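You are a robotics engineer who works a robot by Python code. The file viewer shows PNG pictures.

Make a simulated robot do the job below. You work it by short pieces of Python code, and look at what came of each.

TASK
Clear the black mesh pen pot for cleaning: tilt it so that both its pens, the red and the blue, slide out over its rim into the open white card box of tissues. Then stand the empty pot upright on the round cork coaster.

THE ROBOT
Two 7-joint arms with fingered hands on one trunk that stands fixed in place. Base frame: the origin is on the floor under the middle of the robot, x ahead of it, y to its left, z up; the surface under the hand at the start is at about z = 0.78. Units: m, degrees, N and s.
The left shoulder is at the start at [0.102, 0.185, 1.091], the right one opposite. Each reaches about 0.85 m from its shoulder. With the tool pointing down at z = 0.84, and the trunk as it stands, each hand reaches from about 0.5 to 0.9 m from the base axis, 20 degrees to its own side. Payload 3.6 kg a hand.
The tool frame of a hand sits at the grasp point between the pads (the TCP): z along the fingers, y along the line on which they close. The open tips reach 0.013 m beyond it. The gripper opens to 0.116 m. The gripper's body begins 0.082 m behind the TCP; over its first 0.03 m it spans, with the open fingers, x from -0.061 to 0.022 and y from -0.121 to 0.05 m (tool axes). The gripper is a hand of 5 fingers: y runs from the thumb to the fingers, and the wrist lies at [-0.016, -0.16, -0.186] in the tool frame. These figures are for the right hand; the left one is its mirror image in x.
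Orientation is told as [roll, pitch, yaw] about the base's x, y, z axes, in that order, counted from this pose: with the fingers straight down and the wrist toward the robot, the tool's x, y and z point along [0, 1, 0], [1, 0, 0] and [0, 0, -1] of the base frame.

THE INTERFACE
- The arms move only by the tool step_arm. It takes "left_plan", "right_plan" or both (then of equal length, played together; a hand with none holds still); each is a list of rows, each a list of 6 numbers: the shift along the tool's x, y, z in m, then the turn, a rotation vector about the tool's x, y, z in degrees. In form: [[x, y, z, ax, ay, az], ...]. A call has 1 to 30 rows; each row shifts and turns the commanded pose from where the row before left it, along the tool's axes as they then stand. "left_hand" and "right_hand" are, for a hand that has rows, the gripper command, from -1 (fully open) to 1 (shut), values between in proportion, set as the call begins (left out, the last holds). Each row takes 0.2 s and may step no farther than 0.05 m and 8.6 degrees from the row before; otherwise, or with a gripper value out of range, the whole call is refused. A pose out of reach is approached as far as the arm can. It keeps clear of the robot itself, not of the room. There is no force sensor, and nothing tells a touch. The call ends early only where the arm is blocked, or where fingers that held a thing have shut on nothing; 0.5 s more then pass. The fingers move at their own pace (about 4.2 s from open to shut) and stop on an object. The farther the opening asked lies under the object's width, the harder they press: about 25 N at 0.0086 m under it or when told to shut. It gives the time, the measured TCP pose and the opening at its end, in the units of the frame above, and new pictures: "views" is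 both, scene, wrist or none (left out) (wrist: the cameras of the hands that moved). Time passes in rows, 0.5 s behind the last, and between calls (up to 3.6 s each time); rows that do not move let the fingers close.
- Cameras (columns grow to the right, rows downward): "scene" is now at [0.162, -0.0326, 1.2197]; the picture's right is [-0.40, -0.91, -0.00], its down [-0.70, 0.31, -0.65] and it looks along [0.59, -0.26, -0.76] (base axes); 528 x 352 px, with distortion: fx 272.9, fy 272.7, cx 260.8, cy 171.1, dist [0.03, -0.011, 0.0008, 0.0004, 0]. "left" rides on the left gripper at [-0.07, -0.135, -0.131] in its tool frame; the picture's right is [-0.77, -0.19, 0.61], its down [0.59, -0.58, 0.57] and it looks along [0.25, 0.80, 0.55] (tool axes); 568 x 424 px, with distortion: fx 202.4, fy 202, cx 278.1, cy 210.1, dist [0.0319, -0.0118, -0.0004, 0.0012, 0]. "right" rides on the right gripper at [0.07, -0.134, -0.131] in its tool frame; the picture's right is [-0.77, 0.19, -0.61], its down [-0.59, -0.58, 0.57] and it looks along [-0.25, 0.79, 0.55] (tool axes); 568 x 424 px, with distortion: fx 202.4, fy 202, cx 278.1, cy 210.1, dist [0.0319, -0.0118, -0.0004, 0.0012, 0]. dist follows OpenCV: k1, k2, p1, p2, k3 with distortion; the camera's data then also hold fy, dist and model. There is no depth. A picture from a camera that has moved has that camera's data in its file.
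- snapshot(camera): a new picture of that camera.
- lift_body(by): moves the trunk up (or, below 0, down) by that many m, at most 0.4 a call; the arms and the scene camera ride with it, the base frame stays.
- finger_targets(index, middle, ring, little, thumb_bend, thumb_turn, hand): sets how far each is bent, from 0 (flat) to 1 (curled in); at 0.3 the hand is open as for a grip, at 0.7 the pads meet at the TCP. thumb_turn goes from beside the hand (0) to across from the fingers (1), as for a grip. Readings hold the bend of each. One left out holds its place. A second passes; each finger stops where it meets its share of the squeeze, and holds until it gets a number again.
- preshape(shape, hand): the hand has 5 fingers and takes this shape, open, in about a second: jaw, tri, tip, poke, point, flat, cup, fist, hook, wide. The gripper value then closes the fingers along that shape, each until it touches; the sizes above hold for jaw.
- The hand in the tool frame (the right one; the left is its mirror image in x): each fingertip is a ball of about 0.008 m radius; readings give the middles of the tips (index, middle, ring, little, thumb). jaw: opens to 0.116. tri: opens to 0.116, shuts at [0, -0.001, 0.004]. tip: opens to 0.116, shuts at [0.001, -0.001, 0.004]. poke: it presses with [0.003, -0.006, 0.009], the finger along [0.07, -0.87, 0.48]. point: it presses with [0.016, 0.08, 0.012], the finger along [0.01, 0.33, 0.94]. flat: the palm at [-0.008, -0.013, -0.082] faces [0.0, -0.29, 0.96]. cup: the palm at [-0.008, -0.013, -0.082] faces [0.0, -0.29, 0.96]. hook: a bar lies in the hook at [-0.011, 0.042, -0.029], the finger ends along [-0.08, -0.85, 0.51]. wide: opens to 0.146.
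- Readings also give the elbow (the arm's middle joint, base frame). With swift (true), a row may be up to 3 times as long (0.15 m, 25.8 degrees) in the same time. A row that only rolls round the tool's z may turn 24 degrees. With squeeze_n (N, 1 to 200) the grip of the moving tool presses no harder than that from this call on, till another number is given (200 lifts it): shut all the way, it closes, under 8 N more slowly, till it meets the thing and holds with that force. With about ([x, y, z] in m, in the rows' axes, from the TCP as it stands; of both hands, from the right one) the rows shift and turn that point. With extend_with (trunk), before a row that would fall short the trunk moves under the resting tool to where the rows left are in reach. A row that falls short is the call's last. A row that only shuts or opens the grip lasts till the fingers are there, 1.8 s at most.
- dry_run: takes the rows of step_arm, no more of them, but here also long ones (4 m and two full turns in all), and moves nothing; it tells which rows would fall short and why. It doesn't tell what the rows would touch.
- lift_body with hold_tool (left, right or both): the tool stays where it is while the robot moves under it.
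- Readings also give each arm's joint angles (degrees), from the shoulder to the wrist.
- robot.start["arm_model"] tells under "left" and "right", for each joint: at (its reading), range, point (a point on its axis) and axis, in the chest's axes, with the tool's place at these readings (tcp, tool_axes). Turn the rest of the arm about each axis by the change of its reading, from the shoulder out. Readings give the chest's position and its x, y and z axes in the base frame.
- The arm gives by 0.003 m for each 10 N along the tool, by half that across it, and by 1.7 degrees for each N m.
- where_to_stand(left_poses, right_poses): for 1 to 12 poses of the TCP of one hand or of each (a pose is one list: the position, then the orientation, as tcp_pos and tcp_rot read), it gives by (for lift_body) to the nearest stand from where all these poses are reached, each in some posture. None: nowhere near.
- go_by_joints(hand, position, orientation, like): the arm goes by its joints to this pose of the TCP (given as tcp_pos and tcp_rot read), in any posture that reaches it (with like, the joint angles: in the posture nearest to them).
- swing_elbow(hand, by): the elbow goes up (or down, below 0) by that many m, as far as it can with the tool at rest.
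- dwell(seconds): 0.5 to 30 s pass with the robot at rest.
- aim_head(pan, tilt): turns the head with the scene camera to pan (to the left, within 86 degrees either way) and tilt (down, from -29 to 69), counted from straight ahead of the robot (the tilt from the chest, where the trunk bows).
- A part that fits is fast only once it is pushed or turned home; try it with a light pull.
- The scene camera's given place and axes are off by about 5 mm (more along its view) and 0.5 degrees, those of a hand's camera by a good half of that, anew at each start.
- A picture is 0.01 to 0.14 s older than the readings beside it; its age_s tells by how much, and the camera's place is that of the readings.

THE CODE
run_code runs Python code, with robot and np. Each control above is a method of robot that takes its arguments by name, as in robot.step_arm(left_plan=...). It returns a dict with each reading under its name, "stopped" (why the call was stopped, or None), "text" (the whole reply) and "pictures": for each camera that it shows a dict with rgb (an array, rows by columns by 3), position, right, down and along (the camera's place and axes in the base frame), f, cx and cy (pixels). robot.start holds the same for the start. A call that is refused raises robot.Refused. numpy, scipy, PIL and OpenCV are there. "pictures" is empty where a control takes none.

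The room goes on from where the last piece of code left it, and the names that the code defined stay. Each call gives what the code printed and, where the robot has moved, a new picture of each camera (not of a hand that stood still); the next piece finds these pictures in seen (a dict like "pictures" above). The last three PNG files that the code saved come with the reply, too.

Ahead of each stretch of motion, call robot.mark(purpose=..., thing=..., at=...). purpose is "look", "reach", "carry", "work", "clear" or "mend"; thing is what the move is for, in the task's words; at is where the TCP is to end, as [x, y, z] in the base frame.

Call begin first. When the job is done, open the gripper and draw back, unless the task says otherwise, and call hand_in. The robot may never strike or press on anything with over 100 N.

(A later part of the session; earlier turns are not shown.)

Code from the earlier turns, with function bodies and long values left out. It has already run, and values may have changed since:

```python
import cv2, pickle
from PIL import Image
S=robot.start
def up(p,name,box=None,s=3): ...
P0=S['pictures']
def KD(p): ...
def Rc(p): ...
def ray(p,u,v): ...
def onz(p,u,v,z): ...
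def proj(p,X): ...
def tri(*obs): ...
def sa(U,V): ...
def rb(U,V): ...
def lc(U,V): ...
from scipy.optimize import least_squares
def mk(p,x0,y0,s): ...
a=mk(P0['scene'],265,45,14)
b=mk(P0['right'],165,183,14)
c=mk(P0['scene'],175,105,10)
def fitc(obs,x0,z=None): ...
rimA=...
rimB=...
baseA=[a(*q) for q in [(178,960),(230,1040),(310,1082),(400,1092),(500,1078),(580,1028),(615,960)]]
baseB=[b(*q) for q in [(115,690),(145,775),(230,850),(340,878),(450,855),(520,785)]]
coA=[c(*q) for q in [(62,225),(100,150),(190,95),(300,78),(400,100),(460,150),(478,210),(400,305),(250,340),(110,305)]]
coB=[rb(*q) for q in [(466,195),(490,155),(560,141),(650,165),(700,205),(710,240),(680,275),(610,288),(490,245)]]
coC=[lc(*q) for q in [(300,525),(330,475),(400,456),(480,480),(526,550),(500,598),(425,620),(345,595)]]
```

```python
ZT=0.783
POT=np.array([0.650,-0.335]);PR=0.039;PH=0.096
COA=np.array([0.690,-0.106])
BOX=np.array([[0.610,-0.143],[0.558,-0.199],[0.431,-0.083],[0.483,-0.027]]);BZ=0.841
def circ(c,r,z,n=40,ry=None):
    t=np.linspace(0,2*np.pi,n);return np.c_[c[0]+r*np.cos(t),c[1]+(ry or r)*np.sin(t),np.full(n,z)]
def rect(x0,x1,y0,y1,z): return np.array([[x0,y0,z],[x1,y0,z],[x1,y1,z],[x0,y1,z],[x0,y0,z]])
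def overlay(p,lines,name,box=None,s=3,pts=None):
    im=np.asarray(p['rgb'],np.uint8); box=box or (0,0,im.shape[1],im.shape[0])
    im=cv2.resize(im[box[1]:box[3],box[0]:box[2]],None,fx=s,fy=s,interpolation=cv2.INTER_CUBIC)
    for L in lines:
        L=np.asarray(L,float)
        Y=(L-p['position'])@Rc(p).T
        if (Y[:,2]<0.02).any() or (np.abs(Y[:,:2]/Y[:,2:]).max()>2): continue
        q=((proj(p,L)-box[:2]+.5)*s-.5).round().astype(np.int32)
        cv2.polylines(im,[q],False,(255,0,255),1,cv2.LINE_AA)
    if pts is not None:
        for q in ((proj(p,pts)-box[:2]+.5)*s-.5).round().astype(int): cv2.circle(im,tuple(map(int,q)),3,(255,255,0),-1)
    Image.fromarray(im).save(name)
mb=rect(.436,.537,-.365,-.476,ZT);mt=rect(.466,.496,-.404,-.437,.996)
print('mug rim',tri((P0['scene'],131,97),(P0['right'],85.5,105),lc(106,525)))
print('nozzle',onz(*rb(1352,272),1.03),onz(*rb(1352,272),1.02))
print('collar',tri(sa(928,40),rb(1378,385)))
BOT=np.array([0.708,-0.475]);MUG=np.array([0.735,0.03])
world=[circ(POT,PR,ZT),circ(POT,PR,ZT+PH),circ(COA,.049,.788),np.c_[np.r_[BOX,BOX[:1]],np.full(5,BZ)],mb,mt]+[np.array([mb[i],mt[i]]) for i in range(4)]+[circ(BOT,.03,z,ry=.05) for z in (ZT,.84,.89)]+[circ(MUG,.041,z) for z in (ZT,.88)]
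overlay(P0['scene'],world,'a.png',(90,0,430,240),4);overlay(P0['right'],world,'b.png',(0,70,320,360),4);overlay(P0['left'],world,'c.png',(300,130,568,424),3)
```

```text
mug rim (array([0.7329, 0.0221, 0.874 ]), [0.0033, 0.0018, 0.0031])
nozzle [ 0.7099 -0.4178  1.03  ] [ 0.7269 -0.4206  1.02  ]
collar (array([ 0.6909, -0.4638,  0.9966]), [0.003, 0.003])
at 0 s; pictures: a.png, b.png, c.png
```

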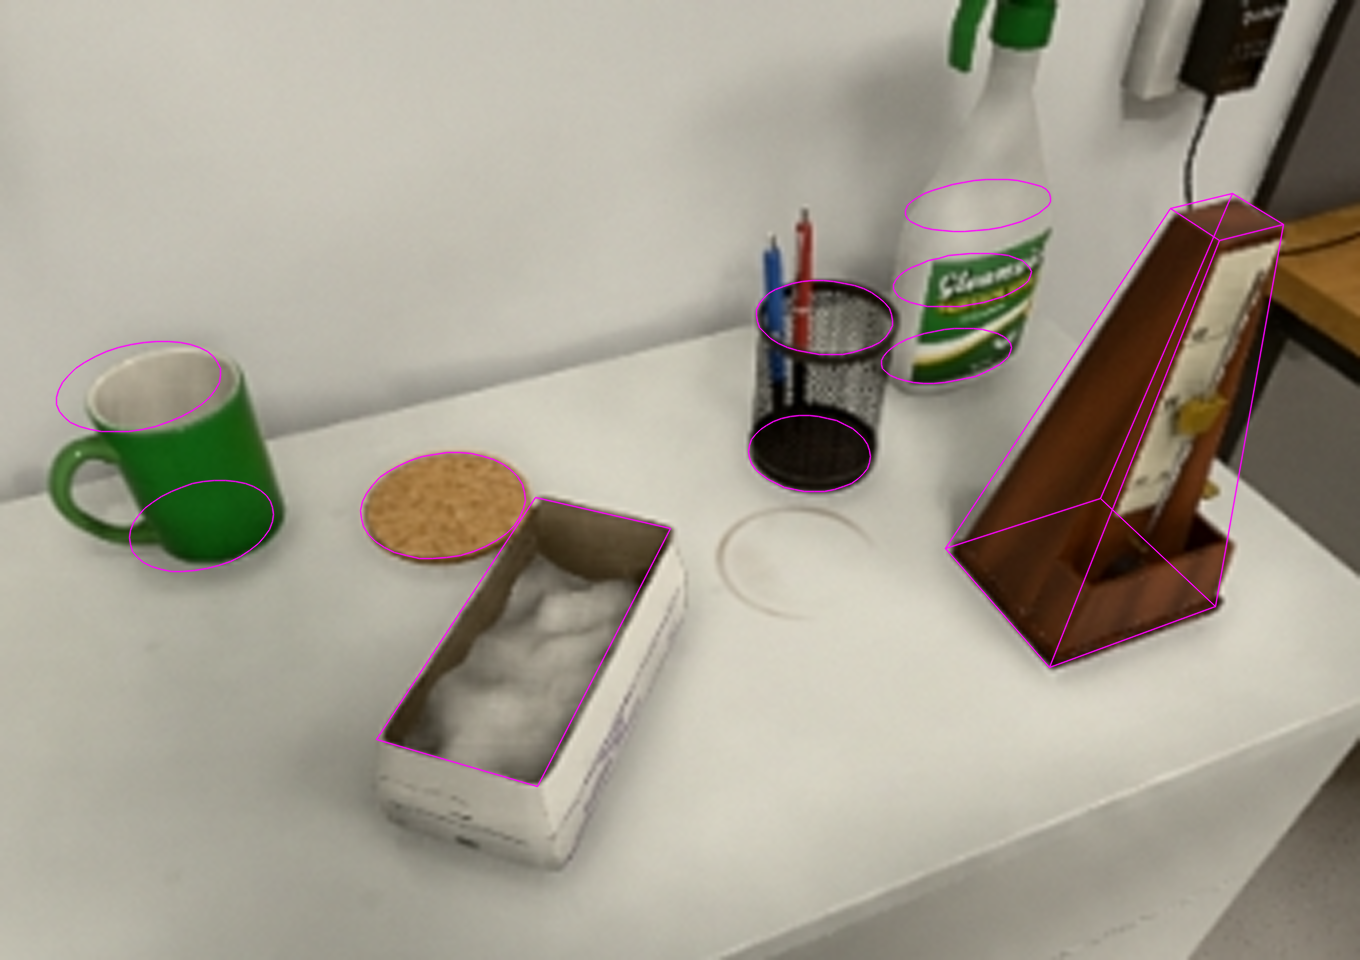

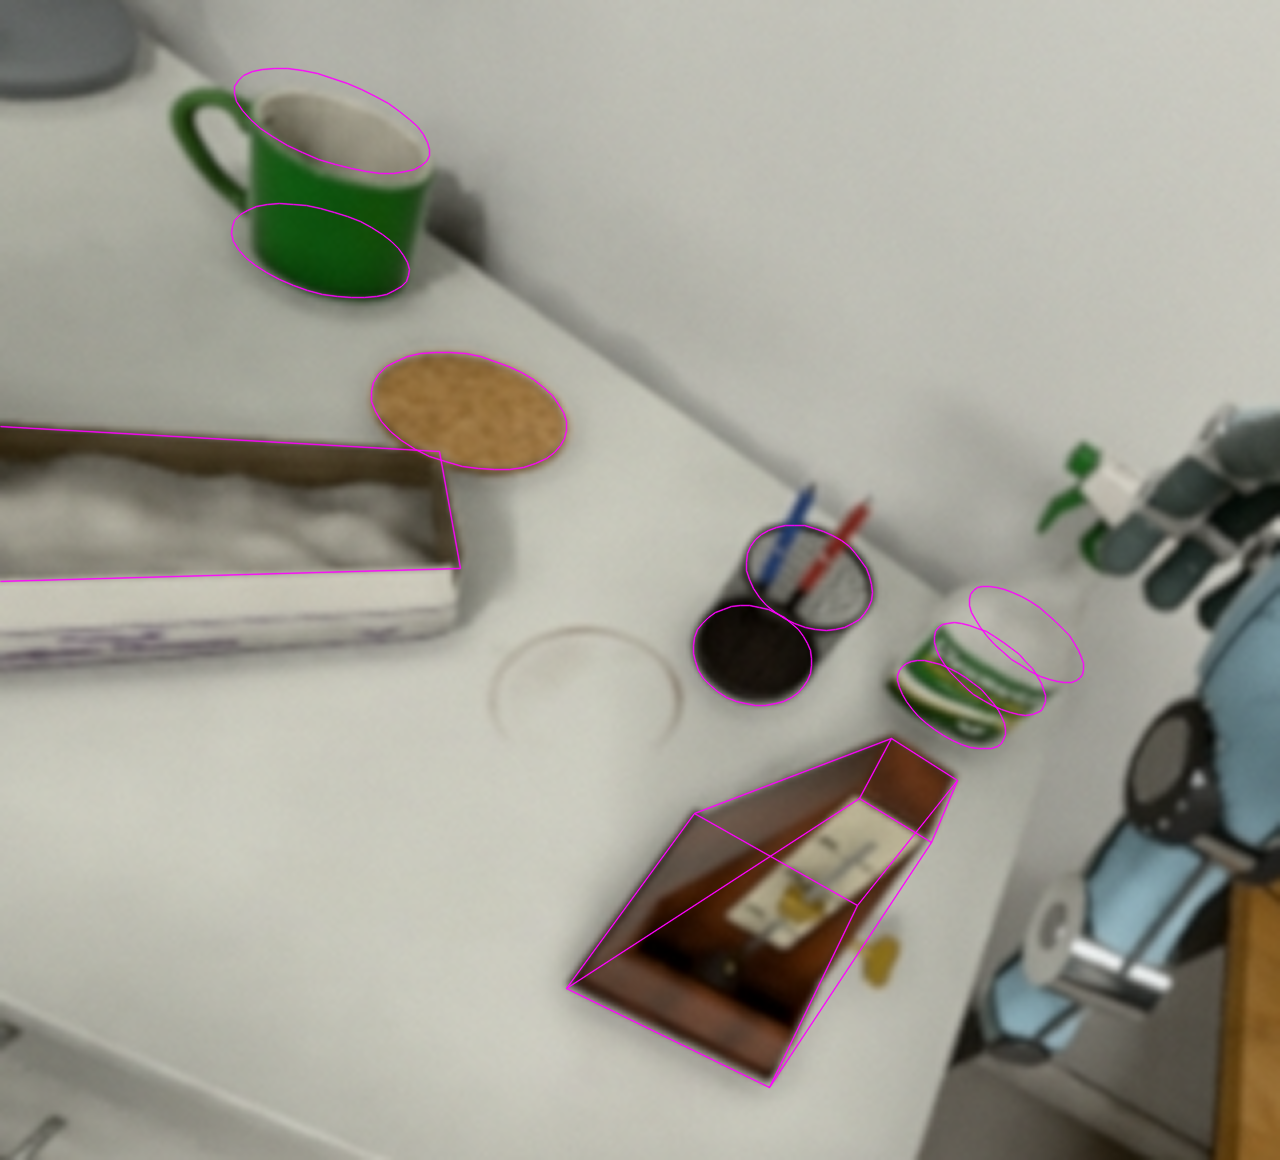

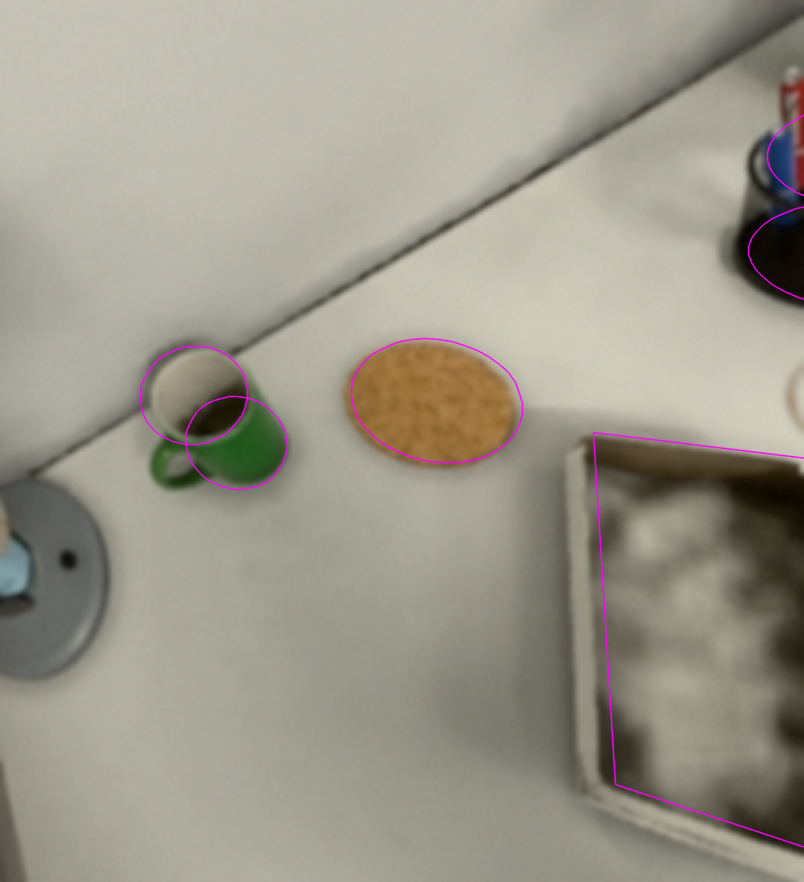

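```python
from scipy.spatial.transform import Rotation as Ro, Slerp
from scipy.spatial import cKDTree
BOT=np.array([0.703,-0.473]);MUG=np.array([0.733,0.022])
R0=np.array([[0,1,0],[1,0,0],[0,0,-1.]]).T
def rpy2R(r): return Ro.from_euler('xyz',r,degrees=True).as_matrix()@R0
def R2rpy(R): return Ro.from_matrix(R@R0.T).as_euler('xyz',degrees=True)
def rot(ax,d): ax=np.array(ax,float);return Ro.from_rotvec(ax/np.linalg.norm(ax)*np.radians(d)).as_matrix()
Z=np.array([0,0,1.])
def hd(d): return np.array([np.cos(np.radians(d)),np.sin(np.radians(d)),0])
def Rg(psi,al):
    f=hd(psi);s,c_=np.sin(np.radians(al)),np.cos(np.radians(al))
    x=s*f+c_*Z;z=c_*f-s*Z;return np.c_[x,np.cross(z,x),z]
def seg(a,b,r,r2=None,n=6):
    t=np.linspace(0,1,n)[:,None];return np.c_[np.array(a)*(1-t)+np.array(b)*t, r*(1-t)+(r2 or r)*t]
W=np.array([-.016,-.16,-.186]);FA=np.array([0,.743,.669])
def handm(gap=.116):
    d=(.116-gap)/2;H={}
    F=[]
    for x,zt in ((.009,.005),(-.01,.004),(-.028,0),(-.046,-.02)):
        F+=[seg([x,.066-d,zt],[x,.076-d*.6,zt-.035],.009),seg([x,.076-d*.6,zt-.035],[x,.04,-.08],.010,.013)]
    H['fing']=np.vstack(F)
    H['thumb']=np.vstack([seg([0,-.067+d,.004],[0,-.08+d*.6,-.035],.009,.012),seg([0,-.08+d*.6,-.035],[0,-.055,-.085],.013,.02)])
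    H['palm']=np.vstack([seg([x,.035,-.083],[x,-.075,-.114],.018,n=10) for x in np.linspace(-.043,.004,4)])
    H['wrist']=seg(W,W+FA*.085,.05,.042)
    H['cam']=np.array([[.07,-.134,-.131,.025],[.065,-.15,-.145,.03]])
    return H
def quad(a,b,c,d,n=40):
    u,v=np.meshgrid(np.linspace(0,1,n),np.linspace(0,1,n));u=u.reshape(-1,1);v=v.reshape(-1,1)
    return (a*(1-u)+b*u)*(1-v)+(d*(1-u)+c*u)*v
BC=BOX.mean(0);B3=np.c_[BOX,np.full(4,BZ)];hb=hd(137.6);nb=hd(47.6)
Bl=np.array([q+.006*(np.sign((q[:2]-BC)@hb[:2])*hb+np.sign((q[:2]-BC)@nb[:2])*nb) for q in B3]);Bl[:,2]=.81;Bb=Bl.copy();Bb[:,2]=ZT
OB={'metro':np.vstack([quad(mb[i],mb[i+1],mt[i+1],mt[i]) for i in range(4)]+[quad(*mt[:4],8)]),
'box':np.vstack([quad(B3[i],B3[(i+1)%4],Bl[(i+1)%4],Bl[i]) for i in range(4)]+[quad(Bb[i],Bb[(i+1)%4],Bl[(i+1)%4],Bl[i]) for i in range(4)]),
'bottle':np.vstack([circ(BOT,np.interp(z,[.88,.96],[.03,.016]),z,ry=np.interp(z,[.88,.96],[.054,.016])) for z in np.arange(ZT,1.05,.005)]+[circ([.70,-.455],.016,z,ry=.045) for z in np.arange(.98,1.055,.005)]),
'mug':np.vstack([circ(MUG,.04,z) for z in np.arange(ZT,.88,.005)])}
TR={k:cKDTree(v) for k,v in OB.items()}
def clear(p,R,gap=.116,extra=None,top=4,TRx=None):
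    out=[];H={k:np.c_[v[:,:3]@R.T+p,v[:,3]] for k,v in handm(gap).items()}
    if extra:H.update(extra)
    for k,v in H.items():
        for o,t in {**TR,**(TRx or {})}.items(): out.append((round(float((t.query(v[:,:3])[0]-v[:,3]).min()),3),k,o))
        m=v[:,0]+v[:,3]>.35
        if m.any(): out.append((round(float((v[m,2]-v[m,3]).min()-ZT),3),k,'table'))
        out.append((round(float(.80-(v[:,0]+v[:,3]).max()),3),k,'wall'))
    return sorted(out)[:top]
AM=S['arm_model']['right'];CP=np.array(S['chest position']);CA=np.array(S['chest axes']).T
def fk(q,CP=CP,CA=CA):
    R=np.eye(3);t=np.zeros(3);pts=[]
    for i in range(7):
        pt=np.array(AM['point'][i]);pts.append(R@pt+t)
        Ri=rot(AM['axis'][i],q[i]-AM['at'][i]);t=t+R@(pt-Ri@pt);R=R@Ri
    return CA@(R@AM['tcp']+t)+CP,CA@R@np.array(AM['tool_axes']).T,np.array(pts)@CA.T+CP
lo,hi=np.array(AM['range']).T
def ik(p,R,q0,CP=CP,CA=CA):
    def f(q):
        a,b,_=fk(q,CP,CA);return np.r_[(a-p)*100,Ro.from_matrix(b@R.T).as_rotvec()*30,(q-q0)*.003]
    r=least_squares(f,np.clip(q0,lo+1,hi-1),bounds=(lo,hi));return r.x,np.linalg.norm(r.fun[:6])
print(fk(AM['at']))
for al in (15,20,25,30):
  for psi in (-10,0,10,20,30):
    R=Rg(psi,al);p=np.r_[POT,.852]+hd(psi)*.004
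    print(al,psi,clear(p,R,.108))
for al in (15,20,25,30):
  for psi in (0,30,60,75,90,105,120):
    R=Rg(psi,al);p=np.r_[COA,.857]+hd(psi)*.004
    print('place',al,psi,clear(p,R,.104))
```

```text
(array([ 0.4267, -0.4208,  1.1467]), array([[ 0.0004,  1.0001, -0.    ],
       [ 1.    , -0.0004, -0.0001],
       [-0.0001, -0.    , -1.0001]]), array([[ 0.0782, -0.1258,  1.0702],
       [ 0.0804, -0.1938,  1.0699],
       [ 0.0836, -0.2873,  1.072 ],
       [ 0.1076, -0.5044,  1.1008],
       [ 0.1625, -0.5015,  1.1803],
       [ 0.2666, -0.4369,  1.333 ],
       [ 0.3074, -0.4369,  1.2963]]))
15 -10 [(-0.008, 'wrist', 'box'), (0.017, 'palm', 'metro'), (0.02, 'fing', 'metro'), (0.021, 'fing', 'table')]
15 0 [(0.01, 'wrist', 'box'), (0.017, 'palm', 'metro'), (0.021, 'fing', 'table'), (0.023, 'fing', 'metro')]
15 10 [(0.015, 'palm', 'metro'), (0.021, 'fing', 'table'), (0.026, 'fing', 'bottle'), (0.031, 'fing', 'metro')]
15 20 [(0.011, 'palm', 'metro'), (0.021, 'fing', 'table'), (0.023, 'fing', 'bottle'), (0.031, 'palm', 'table')]
15 30 [(0.004, 'palm', 'metro'), (0.016, 'fing', 'bottle'), (0.021, 'fing', 'table'), (0.024, 'wrist', 'metro')]
20 -10 [(0.004, 'wrist', 'box'), (0.018, 'palm', 'metro'), (0.02, 'fing', 'metro'), (0.024, 'fing', 'table')]
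20 0 [(0.017, 'palm', 'metro'), (0.021, 'wrist', 'box'), (0.023, 'fing', 'metro'), (0.024, 'fing', 'table')]
20 10 [(0.016, 'palm', 'metro'), (0.024, 'fing', 'table'), (0.026, 'fing', 'bottle'), (0.031, 'fing', 'metro')]
20 20 [(0.012, 'palm', 'metro'), (0.023, 'fing', 'bottle'), (0.024, 'fing', 'table'), (0.039, 'palm', 'table')]
20 30 [(0.006, 'palm', 'metro'), (0.016, 'fing', 'bottle'), (0.024, 'fing', 'table'), (0.027, 'wrist', 'metro')]
25 -10 [(0.014, 'wrist', 'box'), (0.02, 'palm', 'metro'), (0.022, 'fing', 'metro'), (0.027, 'fing', 'table')]
25 0 [(0.018, 'palm', 'metro'), (0.023, 'fing', 'metro'), (0.027, 'fing', 'table'), (0.028, 'wrist', 'box')]
25 10 [(0.018, 'palm', 'metro'), (0.026, 'fing', 'bottle'), (0.027, 'fing', 'table'), (0.031, 'fing', 'metro')]
25 20 [(0.015, 'palm', 'metro'), (0.023, 'fing', 'bottle'), (0.027, 'fing', 'table'), (0.042, 'fing', 'metro')]
25 30 [(0.008, 'palm', 'metro'), (0.015, 'fing', 'bottle'), (0.027, 'fing', 'table'), (0.031, 'wrist', 'metro')]
30 -10 [(0.022, 'palm', 'metro'), (0.023, 'fing', 'metro'), (0.023, 'wrist', 'box'), (0.03, 'fing', 'table')]
30 0 [(0.02, 'palm', 'metro'), (0.024, 'fing', 'metro'), (0.03, 'fing', 'bottle'), (0.03, 'fing', 'table')]
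30 10 [(0.02, 'palm', 'metro'), (0.025, 'fing', 'bottle'), (0.03, 'fing', 'table'), (0.032, 'fing', 'metro')]
30 20 [(0.017, 'palm', 'metro'), (0.022, 'fing', 'bottle'), (0.03, 'fing', 'table'), (0.043, 'fing', 'metro')]
30 30 [(0.011, 'palm', 'metro'), (0.015, 'fing', 'bottle'), (0.03, 'fing', 'table'), (0.035, 'wrist', 'metro')]
place 15 0 [(-0.015, 'palm', 'box'), (-0.01, 'fing', 'box'), (0.026, 'fing', 'table'), (0.027, 'thumb', 'mug')]
place 15 30 [(-0.015, 'palm', 'box'), (-0.007, 'wrist', 'box'), (0.025, 'thumb', 'box'), (0.026, 'fing', 'table')]
place 15 60 [(-0.014, 'palm', 'box'), (-0.007, 'wrist', 'box'), (0.017, 'thumb', 'box'), (0.026, 'fing', 'table')]
place 15 75 [(-0.007, 'wrist', 'box'), (0.004, 'palm', 'box'), (0.015, 'thumb', 'box'), (0.026, 'fing', 'table')]
place 15 90 [(0.013, 'thumb', 'box'), (0.016, 'wrist', 'box'), (0.026, 'fing', 'table'), (0.028, 'fing', 'wall')]
place 15 105 [(0.014, 'fing', 'wall'), (0.016, 'thumb', 'box'), (0.026, 'fing', 'table'), (0.036, 'palm', 'table')]
place 15 120 [(0.007, 'fing', 'wall'), (0.018, 'palm', 'wall'), (0.021, 'thumb', 'box'), (0.026, 'fing', 'table')]
place 20 0 [(-0.012, 'palm', 'box'), (-0.01, 'fing', 'box'), (0.027, 'thumb', 'mug'), (0.029, 'fing', 'table')]
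place 20 30 [(-0.01, 'palm', 'box'), (0.004, 'wrist', 'box'), (0.029, 'fing', 'table'), (0.032, 'fing', 'box')]
place 20 60 [(-0.004, 'palm', 'box'), (0.006, 'wrist', 'box'), (0.023, 'thumb', 'box'), (0.029, 'fing', 'table')]
place 20 75 [(0.003, 'wrist', 'box'), (0.009, 'palm', 'box'), (0.02, 'thumb', 'box'), (0.029, 'fing', 'table')]
place 20 90 [(0.016, 'thumb', 'box'), (0.022, 'wrist', 'box'), (0.028, 'fing', 'wall'), (0.029, 'fing', 'table')]
place 20 105 [(0.014, 'fing', 'wall'), (0.017, 'thumb', 'box'), (0.029, 'fing', 'table'), (0.035, 'palm', 'wall')]
place 20 120 [(0.006, 'fing', 'wall'), (0.017, 'palm', 'wall'), (0.021, 'thumb', 'box'), (0.029, 'fing', 'table')]
place 25 0 [(-0.005, 'fing', 'box'), (-0.005, 'palm', 'box'), (0.027, 'thumb', 'mug'), (0.032, 'fing', 'table')]
place 25 30 [(-0.001, 'palm', 'box'), (0.014, 'wrist', 'box'), (0.032, 'fing', 'table'), (0.033, 'fing', 'box')]
place 25 60 [(0.006, 'palm', 'box'), (0.018, 'wrist', 'box'), (0.028, 'thumb', 'box'), (0.032, 'fing', 'table')]
place 25 75 [(0.014, 'wrist', 'box'), (0.016, 'palm', 'box'), (0.024, 'thumb', 'box'), (0.032, 'fing', 'table')]
place 25 90 [(0.019, 'thumb', 'box'), (0.028, 'fing', 'wall'), (0.029, 'wrist', 'box'), (0.032, 'fing', 'table')]
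place 25 105 [(0.013, 'fing', 'wall'), (0.019, 'thumb', 'box'), (0.032, 'fing', 'table'), (0.035, 'palm', 'wall')]
place 25 120 [(0.005, 'fing', 'wall'), (0.017, 'palm', 'wall'), (0.021, 'thumb', 'box'), (0.032, 'fing', 'table')]
place 30 0 [(0.002, 'fing', 'box'), (0.003, 'palm', 'box'), (0.027, 'thumb', 'mug'), (0.035, 'fing', 'table')]
place 30 30 [(0.008, 'palm', 'box'), (0.025, 'wrist', 'box'), (0.035, 'fing', 'box'), (0.035, 'fing', 'table')]
place 30 60 [(0.015, 'palm', 'box'), (0.029, 'wrist', 'box'), (0.034, 'thumb', 'box'), (0.035, 'fing', 'table')]
place 30 75 [(0.024, 'palm', 'box'), (0.025, 'wrist', 'box'), (0.027, 'thumb', 'box'), (0.035, 'fing', 'table')]
place 30 90 [(0.022, 'thumb', 'box'), (0.028, 'fing', 'wall'), (0.035, 'fing', 'table'), (0.036, 'wrist', 'box')]
place 30 105 [(0.013, 'fing', 'wall'), (0.02, 'thumb', 'box'), (0.035, 'fing', 'table'), (0.035, 'palm', 'wall')]
place 30 120 [(0.004, 'fing', 'wall'), (0.017, 'palm', 'wall'), (0.021, 'thumb', 'box'), (0.035, 'fing', 'table')]
at 0 s; pictures: none, as the robot has not moved
```

```python
GH=0.069
def potm(c,Rp):  # c = rim centre
    P=np.vstack([circ([0,0],PR,z,24) for z in np.linspace(-PH,0,8)])@Rp.T+c
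    return {'pot':np.c_[P,np.zeros(len(P))]}
def pour(lip,tilt,psi,al,h=hb):
    T=rot(np.cross(Z,h),tilt);c=lip-T@h*PR
    p=c+T@(-Z*(PH-GH)+hd(psi)*.004);return p,T@Rg(psi,al),c,T
qg,e=ik(np.r_[POT,.852],Rg(10,27),np.array([30,40,20,80,60,-30,0.]));print(qg,e,fk(qg)[2][[3,5]])
for al in (25,28):
 for psi in (40,55,70,85):
  q=qg
  for tilt in (60,90,115,130,145):
    lip=np.r_[BC,.86 if tilt>100 else .88 if tilt>80 else .93]
    p,R,c,T=pour(lip,tilt,psi,al);q,e=ik(p,R,q)
    print(al,psi,tilt,'W',p+R@W,q.round(),round(e,2),fk(q)[2][3].round(2),clear(p,R,.078,potm(c,T),3))
```

```text
[ 39.7829 -23.      37.9292 110.62   -44.2813 -44.0977  76.8049] 0.008020509963448231 [[ 0.2221 -0.0658  0.8169]
 [ 0.4514 -0.2075  0.9222]]
25 40 60 W [ 0.344  -0.1532  0.8254] [  4. -21.   8. 117. -45.  22.  67.] 0.0 [ 0.07 -0.09  0.78] [(-0.008, 'wrist', 'table'), (0.033, 'wrist', 'box'), (0.041, 'pot', 'box')]
25 40 90 W [ 0.3929 -0.1978  0.7377] [ 13. -14.  20.  93. -35.  61.  45.] 0.0 [ 0.11 -0.13  0.77] [(-0.095, 'wrist', 'table'), (-0.056, 'cam', 'table'), (-0.006, 'thumb', 'box')]
25 40 115 W [ 0.4398 -0.2406  0.7154] [ 22.  -4.  22.  78. -36.  85.  31.] 0.0 [ 0.16 -0.18  0.77] [(-0.118, 'wrist', 'table'), (-0.104, 'cam', 'table'), (-0.013, 'thumb', 'box')]
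25 40 130 W [ 0.4668 -0.2653  0.7272] [ 26.   2.  21.  73. -39.  94.  24.] 0.0 [ 0.19 -0.2   0.77] [(-0.107, 'cam', 'table'), (-0.106, 'wrist', 'table'), (-0.013, 'thumb', 'box')]
25 40 145 W [ 0.4906 -0.287   0.748 ] [ 29.   7.  20.  70. -44. 102.  16.] 0.0 [ 0.21 -0.22  0.78] [(-0.1, 'cam', 'table'), (-0.085, 'wrist', 'table'), (-0.01, 'thumb', 'box')]
25 55 60 W [ 0.3323 -0.1991  0.864 ] [  3.   9.  -3. 126. -42.  -2.  78.] 0.0 [ 0.06 -0.24  0.76] [(0.031, 'wrist', 'table'), (0.041, 'pot', 'box'), (0.048, 'thumb', 'box')]
25 55 90 W [ 0.3646 -0.2287  0.7824] [  6.  -0.   8. 107. -37.  41.  48.] 0.0 [ 0.08 -0.2   0.76] [(-0.051, 'wrist', 'table'), (-0.03, 'cam', 'table'), (0.001, 'thumb', 'box')]
25 55 115 W [ 0.3977 -0.2588  0.7559] [ 12.   4.  12.  95. -38.  64.  31.] 0.0 [ 0.11 -0.22  0.76] [(-0.08, 'cam', 'table'), (-0.077, 'wrist', 'table'), (-0.01, 'thumb', 'box')]
25 55 130 W [ 0.4174 -0.2768  0.7614] [ 15.   7.  12.  91. -40.  73.  22.] 0.0 [ 0.13 -0.23  0.76] [(-0.087, 'cam', 'table'), (-0.072, 'wrist', 'table'), (-0.005, 'thumb', 'box')]
25 55 145 W [ 0.4354 -0.2932  0.7736] [ 18.  11.  12.  89. -44.  81.  14.] 0.0 [ 0.15 -0.25  0.77] [(-0.085, 'cam', 'table'), (-0.059, 'wrist', 'table'), (0.0, 'thumb', 'box')]
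25 70 60 W [ 0.3327 -0.2386  0.9108] [  7.  37.  -8. 131. -22. -17.  74.] 0.0 [ 0.1  -0.38  0.82] [(0.041, 'pot', 'box'), (0.059, 'thumb', 'box'), (0.078, 'wrist', 'table')]
25 70 90 W [ 0.3452 -0.25    0.8364] [  3.  21.  -2. 118. -32.  18.  49.] 0.0 [ 0.07 -0.3   0.78] [(0.003, 'wrist', 'table'), (0.005, 'cam', 'table'), (0.015, 'thumb', 'box')]
25 70 115 W [ 0.3614 -0.2648  0.8048] [  4.  17.   1. 110. -36.  39.  30.] 0.0 [ 0.07 -0.29  0.77] [(-0.048, 'cam', 'table'), (-0.028, 'wrist', 'table'), (0.004, 'thumb', 'box')]
25 70 130 W [ 0.3723 -0.2747  0.8027] [  6.  18.   2. 107. -39.  48.  20.] 0.0 [ 0.08 -0.29  0.77] [(-0.06, 'cam', 'table'), (-0.03, 'wrist', 'table'), (0.008, 'thumb', 'box')]
25 70 145 W [ 0.3833 -0.2848  0.8046] [  8.  19.   3. 105. -42.  56.  10.] 0.0 [ 0.1  -0.3   0.77] [(-0.065, 'cam', 'table'), (-0.028, 'wrist', 'table'), (0.012, 'thumb', 'box')]
25 85 60 W [ 0.3454 -0.269   0.9624] [ 13.  60. -11. 133.  -1. -22.  72.] 0.0 [ 0.13 -0.46  0.91] [(0.041, 'pot', 'box'), (0.064, 'thumb', 'box'), (0.099, 'pot', 'table')]
25 85 90 W [ 0.3358 -0.2603  0.896 ] [  6.  45. -11. 128. -25.  -5.  52.] 0.0 [ 0.09 -0.41  0.84] [(0.027, 'thumb', 'box'), (0.039, 'pot', 'box'), (0.048, 'cam', 'table')]
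25 85 115 W [ 0.3334 -0.2581  0.8588] [  2.  34.  -8. 123. -37.  12.  33.] 0.0 [ 0.07 -0.37  0.81] [(-0.01, 'cam', 'table'), (0.017, 'thumb', 'box'), (0.026, 'wrist', 'table')]
25 85 130 W [ 0.3346 -0.2592  0.8484] [  2.  31.  -6. 122. -42.  21.  22.] 0.0 [ 0.06 -0.35  0.8 ] [(-0.028, 'cam', 'table'), (0.015, 'wrist', 'table'), (0.021, 'thumb', 'box')]
25 85 145 W [ 0.3378 -0.2621  0.8388] [  2.  28.  -5. 119. -46.  30.  10.] 0.0 [ 0.06 -0.34  0.79] [(-0.04, 'cam', 'table'), (0.006, 'wrist', 'table'), (0.024, 'thumb', 'box')]
28 40 60 W [ 0.3408 -0.1454  0.8303] [  3. -23.   7. 118. -47.  20.  65.] 0.0 [ 0.06 -0.08  0.78] [(-0.003, 'wrist', 'table'), (0.033, 'wrist', 'box'), (0.041, 'pot', 'box')]
28 40 90 W [ 0.3885 -0.189   0.7382] [ 13. -16.  20.  94. -36.  61.  43.] 0.0 [ 0.11 -0.11  0.77] [(-0.095, 'wrist', 'table'), (-0.055, 'cam', 'table'), (-0.007, 'cam', 'box')]
28 40 115 W [ 0.436  -0.2323  0.712 ] [ 21.  -5.  22.  78. -36.  84.  29.] 0.0 [ 0.16 -0.17  0.77] [(-0.121, 'wrist', 'table'), (-0.105, 'cam', 'table'), (-0.012, 'thumb', 'box')]
28 40 130 W [ 0.4638 -0.2577  0.7217] [ 26.   0.  22.  73. -39.  94.  21.] 0.0 [ 0.19 -0.19  0.77] [(-0.111, 'wrist', 'table'), (-0.11, 'cam', 'table'), (-0.013, 'thumb', 'box')]
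28 40 145 W [ 0.4889 -0.2806  0.7408] [ 29.   5.  21.  70. -44. 102.  13.] 0.0 [ 0.21 -0.22  0.78] [(-0.104, 'cam', 'table'), (-0.092, 'wrist', 'table'), (-0.012, 'thumb', 'box')]
28 55 60 W [ 0.3287 -0.191   0.8682] [  3.   8.  -4. 127. -43.  -5.  75.] 0.0 [ 0.06 -0.24  0.76] [(0.035, 'wrist', 'table'), (0.041, 'pot', 'box'), (0.049, 'thumb', 'box')]
28 55 90 W [ 0.3603 -0.2199  0.7819] [  5.  -2.   8. 107. -37.  40.  45.] 0.0 [ 0.07 -0.18  0.76] [(-0.051, 'wrist', 'table'), (-0.031, 'cam', 'table'), (0.001, 'thumb', 'box')]
28 55 115 W [ 0.3941 -0.2508  0.7516] [ 11.   2.  12.  95. -37.  64.  28.] 0.0 [ 0.11 -0.21  0.76] [(-0.083, 'cam', 'table'), (-0.081, 'wrist', 'table'), (-0.01, 'thumb', 'box')]
28 55 130 W [ 0.4149 -0.2697  0.7552] [ 15.   6.  13.  91. -40.  74.  19.] 0.0 [ 0.13 -0.23  0.76] [(-0.091, 'cam', 'table'), (-0.078, 'wrist', 'table'), (-0.006, 'thumb', 'box')]
28 55 145 W [ 0.4342 -0.2874  0.7659] [ 18.   9.  13.  88. -43.  81.  11.] 0.0 [ 0.15 -0.24  0.77] [(-0.09, 'cam', 'table'), (-0.067, 'wrist', 'table'), (-0.002, 'thumb', 'box')]
28 70 60 W [ 0.3287 -0.2304  0.9141] [  7.  35.  -9. 133. -21. -21.  70.] 0.0 [ 0.1  -0.37  0.81] [(0.041, 'pot', 'box'), (0.059, 'thumb', 'box'), (0.081, 'wrist', 'table')]
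28 70 90 W [ 0.3407 -0.2414  0.835 ] [  2.  19.  -3. 119. -32.  16.  45.] 0.0 [ 0.06 -0.29  0.77] [(0.002, 'wrist', 'table'), (0.003, 'cam', 'table'), (0.015, 'thumb', 'box')]
28 70 115 W [ 0.3579 -0.2571  0.7997] [  4.  15.   1. 110. -35.  39.  26.] 0.0 [ 0.07 -0.28  0.77] [(-0.053, 'cam', 'table'), (-0.033, 'wrist', 'table'), (0.003, 'thumb', 'box')]
28 70 130 W [ 0.37   -0.2682  0.7958] [  6.  16.   3. 107. -38.  49.  16.] 0.0 [ 0.08 -0.28  0.77] [(-0.065, 'cam', 'table'), (-0.037, 'wrist', 'table'), (0.007, 'thumb', 'box')]
28 70 145 W [ 0.3825 -0.2795  0.7963] [  8.  18.   3. 104. -41.  57.   6.] 0.0 [ 0.09 -0.29  0.77] [(-0.07, 'cam', 'table'), (-0.037, 'wrist', 'table'), (0.01, 'thumb', 'box')]
28 85 60 W [ 0.3407 -0.2608  0.965 ] [ 13.  57. -10. 135.   1. -26.  67.] 0.0 [ 0.13 -0.45  0.9 ] [(0.041, 'pot', 'box'), (0.064, 'thumb', 'box'), (0.099, 'pot', 'table')]
28 85 90 W [ 0.331  -0.252   0.8938] [  5.  43. -11. 129. -24.  -7.  47.] 0.0 [ 0.09 -0.4   0.83] [(0.027, 'thumb', 'box'), (0.039, 'pot', 'box'), (0.044, 'cam', 'table')]
28 85 115 W [ 0.3299 -0.251   0.853 ] [  2.  32.  -8. 123. -36.  12.  28.] 0.0 [ 0.06 -0.35  0.8 ] [(-0.016, 'cam', 'table'), (0.016, 'thumb', 'box'), (0.02, 'wrist', 'table')]
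28 85 130 W [ 0.3324 -0.2533  0.8409] [  1.  28.  -6. 121. -40.  22.  16.] 0.0 [ 0.06 -0.34  0.79] [(-0.034, 'cam', 'table'), (0.008, 'wrist', 'table'), (0.02, 'thumb', 'box')]
28 85 145 W [ 0.3372 -0.2577  0.8301] [  1.  25.  -4. 118. -44.  32.   5.] 0.0 [ 0.06 -0.33  0.79] [(-0.047, 'cam', 'table'), (-0.003, 'wrist', 'table'), (0.023, 'thumb', 'box')]
at 0 s; pictures: none, as the robot has not moved
```

```python
for al in (20,25):
 for psi in (100,115,130,145):
  q=np.array([10,70,10,120,20,-50,50.])
  for tilt in (60,90,115,130,145):
    lip=np.r_[BC,.86 if tilt>100 else .88 if tilt>80 else .93]
    p,R,c,T=pour(lip,tilt,psi,al);q,e=ik(p,R,q)
    print(al,psi,tilt,'W',(p+R@W).round(3),q.round(),round(e,2),fk(q)[2][3].round(2),clear(p,R,.078,potm(c,T),3))
for psi in (110,120,130):
    poses=[]
    for tilt in (90,115,130,145):
        p,R,c,T=pour(np.r_[BC,.865],tilt,psi,24);poses.append(list(p)+list(R2rpy(R)))
    poses+=[list(np.r_[POT,.852])+list(R2rpy(Rg(10,24))),list(np.r_[COA,.857])+list(R2rpy(Rg(85,24)))]
    print(psi,robot.where_to_stand(right_poses=poses)['text'])
```

```text
20 100 60 W [ 0.379 -0.301  1.011] [ 21.  77. -14. 128.  43. -16.  48.] 0.0 [ 0.16 -0.49  1.  ] [(0.041, 'pot', 'box'), (0.069, 'thumb', 'box'), (0.085, 'wrist', 'metro')]
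20 100 90 W [ 0.347 -0.271  0.961] [ 14.  63. -13. 133.  16. -18.  30.] 0.0 [ 0.14 -0.47  0.92] [(0.034, 'thumb', 'box'), (0.039, 'pot', 'box'), (0.089, 'fing', 'box')]
20 100 115 W [ 0.323 -0.25   0.924] [  9.  55. -16. 134.  -4. -15.  15.] 0.0 [ 0.11 -0.44  0.88] [(0.026, 'thumb', 'box'), (0.03, 'pot', 'box'), (0.043, 'cam', 'table')]
20 100 130 W [ 0.312 -0.24   0.908] [  7.  52. -18. 135. -15. -12.   6.] 0.0 [ 0.1  -0.43  0.87] [(0.02, 'cam', 'table'), (0.029, 'pot', 'box'), (0.031, 'thumb', 'box')]
20 100 145 W [ 0.304 -0.233  0.889] [  4.  48. -19. 134. -25.  -7.  -3.] 0.0 [ 0.08 -0.42  0.85] [(-0.002, 'cam', 'table'), (0.028, 'pot', 'box'), (0.035, 'thumb', 'box')]
20 115 60 W [ 0.413 -0.307  1.062] [ 29.  59.   0. 122.  78. -52.   7.] 0.0 [ 0.2  -0.45  0.93] [(0.041, 'pot', 'box'), (0.077, 'thumb', 'box'), (0.079, 'wrist', 'metro')]
20 115 90 W [ 0.359 -0.258  1.02 ] [ 21.  54.  -4. 135.  47. -49.  -1.] 0.0 [ 0.17 -0.44  0.89] [(0.039, 'pot', 'box'), (0.043, 'thumb', 'box'), (0.077, 'fing', 'box')]
20 115 115 W [ 0.317 -0.219  0.978] [ 15.  47. -11. 142.  20. -46. -13.] 0.0 [ 0.14 -0.41  0.85] [(0.03, 'pot', 'box'), (0.034, 'thumb', 'box'), (0.061, 'fing', 'box')]
20 115 130 W [ 0.296 -0.2    0.954] [ 11.  43. -17. 144.   5. -42. -21.] 0.0 [ 0.12 -0.4   0.84] [(0.029, 'pot', 'box'), (0.039, 'thumb', 'box'), (0.056, 'cam', 'table')]
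20 115 145 W [ 0.281 -0.186  0.923] [  7.  40. -21. 143. -10. -34. -30.] 0.0 [ 0.09 -0.38  0.82] [(0.027, 'cam', 'table'), (0.028, 'pot', 'box'), (0.041, 'thumb', 'box')]
20 130 60 W [ 0.455 -0.3    1.108] [ 42.  55.  -1. 113.  83. -74.   1.] 0.0 [ 0.26 -0.42  0.94] [(0.041, 'pot', 'box'), (0.088, 'thumb', 'box'), (0.097, 'fing', 'box')]
20 130 90 W [ 0.382 -0.233  1.073] [ 36.  55.  -8. 133.  53. -70.  -0.] 0.0 [ 0.23 -0.43  0.92] [(0.039, 'pot', 'box'), (0.056, 'thumb', 'box'), (0.064, 'fing', 'box')]
20 130 115 W [ 0.323 -0.179  1.025] [ 26.  28.  -8. 144.  20. -81. -29.] 0.14 [ 0.2  -0.32  0.81] [(0.03, 'pot', 'box'), (0.045, 'thumb', 'box'), (0.05, 'fing', 'box')]
20 130 130 W [ 0.294 -0.153  0.994] [ 14. -14.  -1. 144.   6. -74. -81.] 1.44 [ 0.12 -0.11  0.77] [(0.029, 'pot', 'box'), (0.048, 'thumb', 'box'), (0.05, 'fing', 'box')]
20 130 145 W [ 0.272 -0.133  0.953] [  -1.  -23.   -8.  144.    8.  -54. -106.] 0.68 [ 0.04 -0.07  0.78] [(0.028, 'pot', 'box'), (0.047, 'fing', 'box'), (0.048, 'thumb', 'box')]
20 145 60 W [ 0.502 -0.28   1.144] [ 55.  51.  -6. 103.  84. -92.  -3.] 0.0 [ 0.31 -0.39  0.96] [(0.041, 'pot', 'box'), (0.086, 'fing', 'box'), (0.099, 'pot', 'table')]
20 145 90 W [ 0.413 -0.199  1.114] [ 50.  52. -14. 127.  57. -89.   0.] 0.0 [ 0.29 -0.4   0.95] [(0.039, 'pot', 'box'), (0.052, 'fing', 'box'), (0.068, 'thumb', 'box')]
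20 145 115 W [ 0.341 -0.133  1.063] [ 50.  50. -31. 142.  25. -95.   1.] 0.0 [ 0.29 -0.39  0.93] [(0.03, 'pot', 'box'), (0.038, 'fing', 'box'), (0.057, 'thumb', 'box')]
20 145 130 W [ 0.305 -0.101  1.026] [ 27.   4. -18. 144. -16. -94. -55.] 0.13 [ 0.19 -0.19  0.78] [(0.029, 'pot', 'box'), (0.04, 'fing', 'box'), (0.058, 'thumb', 'box')]
20 145 145 W [ 0.278 -0.076  0.977] [ 19.  10. -32. 143. -32. -80. -52.] 0.0 [ 0.15 -0.23  0.77] [(0.028, 'pot', 'box'), (0.039, 'fing', 'box'), (0.056, 'thumb', 'box')]
25 100 60 W [ 0.369 -0.288  1.015] [ 20.  72. -10. 131.  39. -24.  45.] 0.0 [ 0.16 -0.48  0.97] [(0.041, 'pot', 'box'), (0.069, 'thumb', 'box'), (0.099, 'pot', 'table')]
25 100 90 W [ 0.337 -0.259  0.957] [ 13.  59. -13. 135.  11. -23.  27.] 0.0 [ 0.13 -0.45  0.9 ] [(0.034, 'thumb', 'box'), (0.039, 'pot', 'box'), (0.088, 'fing', 'box')]
25 100 115 W [ 0.316 -0.239  0.914] [  7.  50. -16. 135. -10. -16.  11.] 0.0 [ 0.1  -0.43  0.86] [(0.026, 'thumb', 'box'), (0.03, 'pot', 'box'), (0.032, 'cam', 'table')]
25 100 130 W [ 0.307 -0.231  0.895] [  5.  46. -17. 134. -21. -11.   3.] 0.0 [ 0.09 -0.41  0.85] [(0.008, 'cam', 'table'), (0.029, 'pot', 'box'), (0.031, 'thumb', 'box')]
25 100 145 W [ 0.302 -0.227  0.874] [  2.  42. -17. 132. -31.  -3.  -7.] 0.0 [ 0.07 -0.39  0.83] [(-0.014, 'cam', 'table'), (0.028, 'pot', 'box'), (0.034, 'thumb', 'box')]
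25 115 60 W [ 0.403 -0.295  1.066] [ 29.  65.  -4. 125.  72. -47.  12.] 0.0 [ 0.2  -0.46  0.95] [(0.041, 'pot', 'box'), (0.077, 'thumb', 'box'), (0.094, 'wrist', 'metro')]
25 115 90 W [ 0.349 -0.246  1.016] [ 22.  56.  -8. 137.  37. -48.   5.] 0.0 [ 0.17 -0.44  0.9 ] [(0.039, 'pot', 'box'), (0.044, 'thumb', 'box'), (0.076, 'fing', 'box')]
25 115 115 W [ 0.309 -0.209  0.967] [ 15.  48. -16. 143.   9. -44.  -8.] 0.0 [ 0.14 -0.42  0.86] [(0.03, 'pot', 'box'), (0.034, 'thumb', 'box'), (0.061, 'fing', 'box')]
25 115 130 W [ 0.291 -0.193  0.94 ] [ 11.  44. -21. 143.  -7. -40. -16.] 0.0 [ 0.12 -0.4   0.84] [(0.029, 'pot', 'box'), (0.039, 'thumb', 'box'), (0.044, 'cam', 'table')]
25 115 145 W [ 0.279 -0.181  0.907] [  6.  40. -24. 141. -22. -31. -24.] 0.0 [ 0.09 -0.38  0.82] [(0.015, 'cam', 'table'), (0.028, 'pot', 'box'), (0.041, 'thumb', 'box')]
25 130 60 W [ 0.444 -0.288  1.111] [ 42.  58.  -4. 116.  80. -71.   2.] 0.0 [ 0.25 -0.43  0.95] [(0.041, 'pot', 'box'), (0.088, 'thumb', 'box'), (0.098, 'fing', 'box')]
25 130 90 W [ 0.371 -0.222  1.068] [ 36.  56. -11. 136.  47. -70.   2.] 0.0 [ 0.23 -0.43  0.92] [(0.039, 'pot', 'box'), (0.056, 'thumb', 'box'), (0.064, 'fing', 'box')]
25 130 115 W [ 0.315 -0.171  1.014] [ 22.  10.  -3. 144.  13. -82. -49.] 0.55 [ 0.17 -0.24  0.77] [(0.03, 'pot', 'box'), (0.046, 'thumb', 'box'), (0.05, 'fing', 'box')]
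25 130 130 W [ 0.288 -0.146  0.98 ] [  9. -23.  -1. 144.   6. -67. -95.] 1.19 [ 0.09 -0.07  0.78] [(0.029, 'pot', 'box'), (0.048, 'thumb', 'box'), (0.05, 'fing', 'box')]
25 130 145 W [ 0.269 -0.129  0.937] [  -3.  -15.  -12.  144.    6.  -47. -102.] 0.0 [ 0.03 -0.11  0.77] [(0.028, 'pot', 'box'), (0.047, 'fing', 'box'), (0.049, 'thumb', 'box')]
25 145 60 W [ 0.489 -0.27   1.147] [ 55.  53.  -7. 106.  82. -90.  -3.] 0.0 [ 0.3  -0.4   0.97] [(0.041, 'pot', 'box'), (0.087, 'fing', 'box'), (0.099, 'pot', 'table')]
25 145 90 W [ 0.401 -0.189  1.11 ] [ 50.  54. -17. 130.  53. -88.   0.] 0.0 [ 0.29 -0.4   0.95] [(0.039, 'pot', 'box'), (0.051, 'fing', 'box'), (0.068, 'thumb', 'box')]
25 145 115 W [ 0.332 -0.126  1.052] [ 51.  50. -36. 143.  19. -96.   0.] 0.0 [ 0.3  -0.39  0.93] [(0.03, 'pot', 'box'), (0.038, 'fing', 'box'), (0.057, 'thumb', 'box')]
25 145 130 W [ 0.298 -0.095  1.012] [ 23.   2. -20. 144. -20. -88. -59.] 0.12 [ 0.17 -0.19  0.77] [(0.029, 'pot', 'box'), (0.04, 'fing', 'box'), (0.058, 'thumb', 'box')]
25 145 145 W [ 0.274 -0.073  0.961] [ 15.   9. -32. 142. -36. -72. -55.] 0.0 [ 0.13 -0.22  0.76] [(0.028, 'pot', 'box'), (0.04, 'fing', 'box'), (0.051, 'palm', 'box')]
110 by: 0.0
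120 by: 0.1
130 by: 0.1
at 0 s; pictures: scene
```

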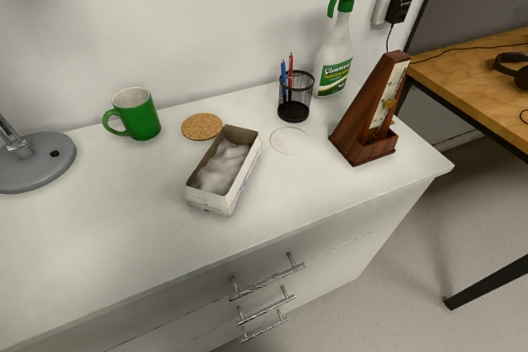

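```python
robot.mark(purpose='reach',thing='black mesh pen pot',at=[0.654,-0.334,0.852])
r=robot.lift_body(by=0.1,hold_tool='right');print(r['text']);last=r
```

```text
time: 2.1
left_tcp_pos: [0.5942, 0.0648, 1.3053]
left_tcp_rot: [0.0, 0.2, 0.0]
left_finger_gap: 0.1158
left_shape: jaw
left_bend: [0.3, 0.3, 0.3, 0.3, 0.3, 0.98]
left_fingertips: [[-0.0096, 0.0655, 0.0049], [0.0098, 0.0655, 0.0055], [0.0277, 0.0666, 0.0002], [0.0443, 0.0662, -0.0195], [-0.0002, -0.0669, 0.0041]]
left_joint angles: [101.3, 36.8, -24.7, 84.6, 46.2, -115.1, 43.1]
left_elbow: [0.3686, 0.2505, 1.2686]
right_tcp_pos: [0.4269, -0.4209, 1.1449]
right_tcp_rot: [0.1, 0.1, -0.1]
right_finger_gap: 0.1158
right_shape: jaw
right_bend: [0.3, 0.3, 0.3, 0.3, 0.3, 0.98]
right_fingertips: [[0.0081, 0.0665, 0.0044], [-0.0097, 0.0656, 0.0051], [-0.0287, 0.0655, -0.0002], [-0.0437, 0.0663, -0.0197], [-0.0004, -0.0673, 0.0041]]
right_joint angles: [-0.3, 80.0, 49.0, 117.0, 82.3, -87.5, 19.3]
right_elbow: [0.0661, -0.503, 1.1341]
trunk travel left (down, up): [-0.366, 0.396]
chest position: [0.0326, -0.0013, 1.1708]
chest axes: [[0.9944, 0.0, -0.1053], [0.0, 1.0, 0.0003], [0.1053, -0.0003, 0.9944]]
head pan, tilt: [-23.8, 49.6]
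at 2 s; pictures: scene, left
```

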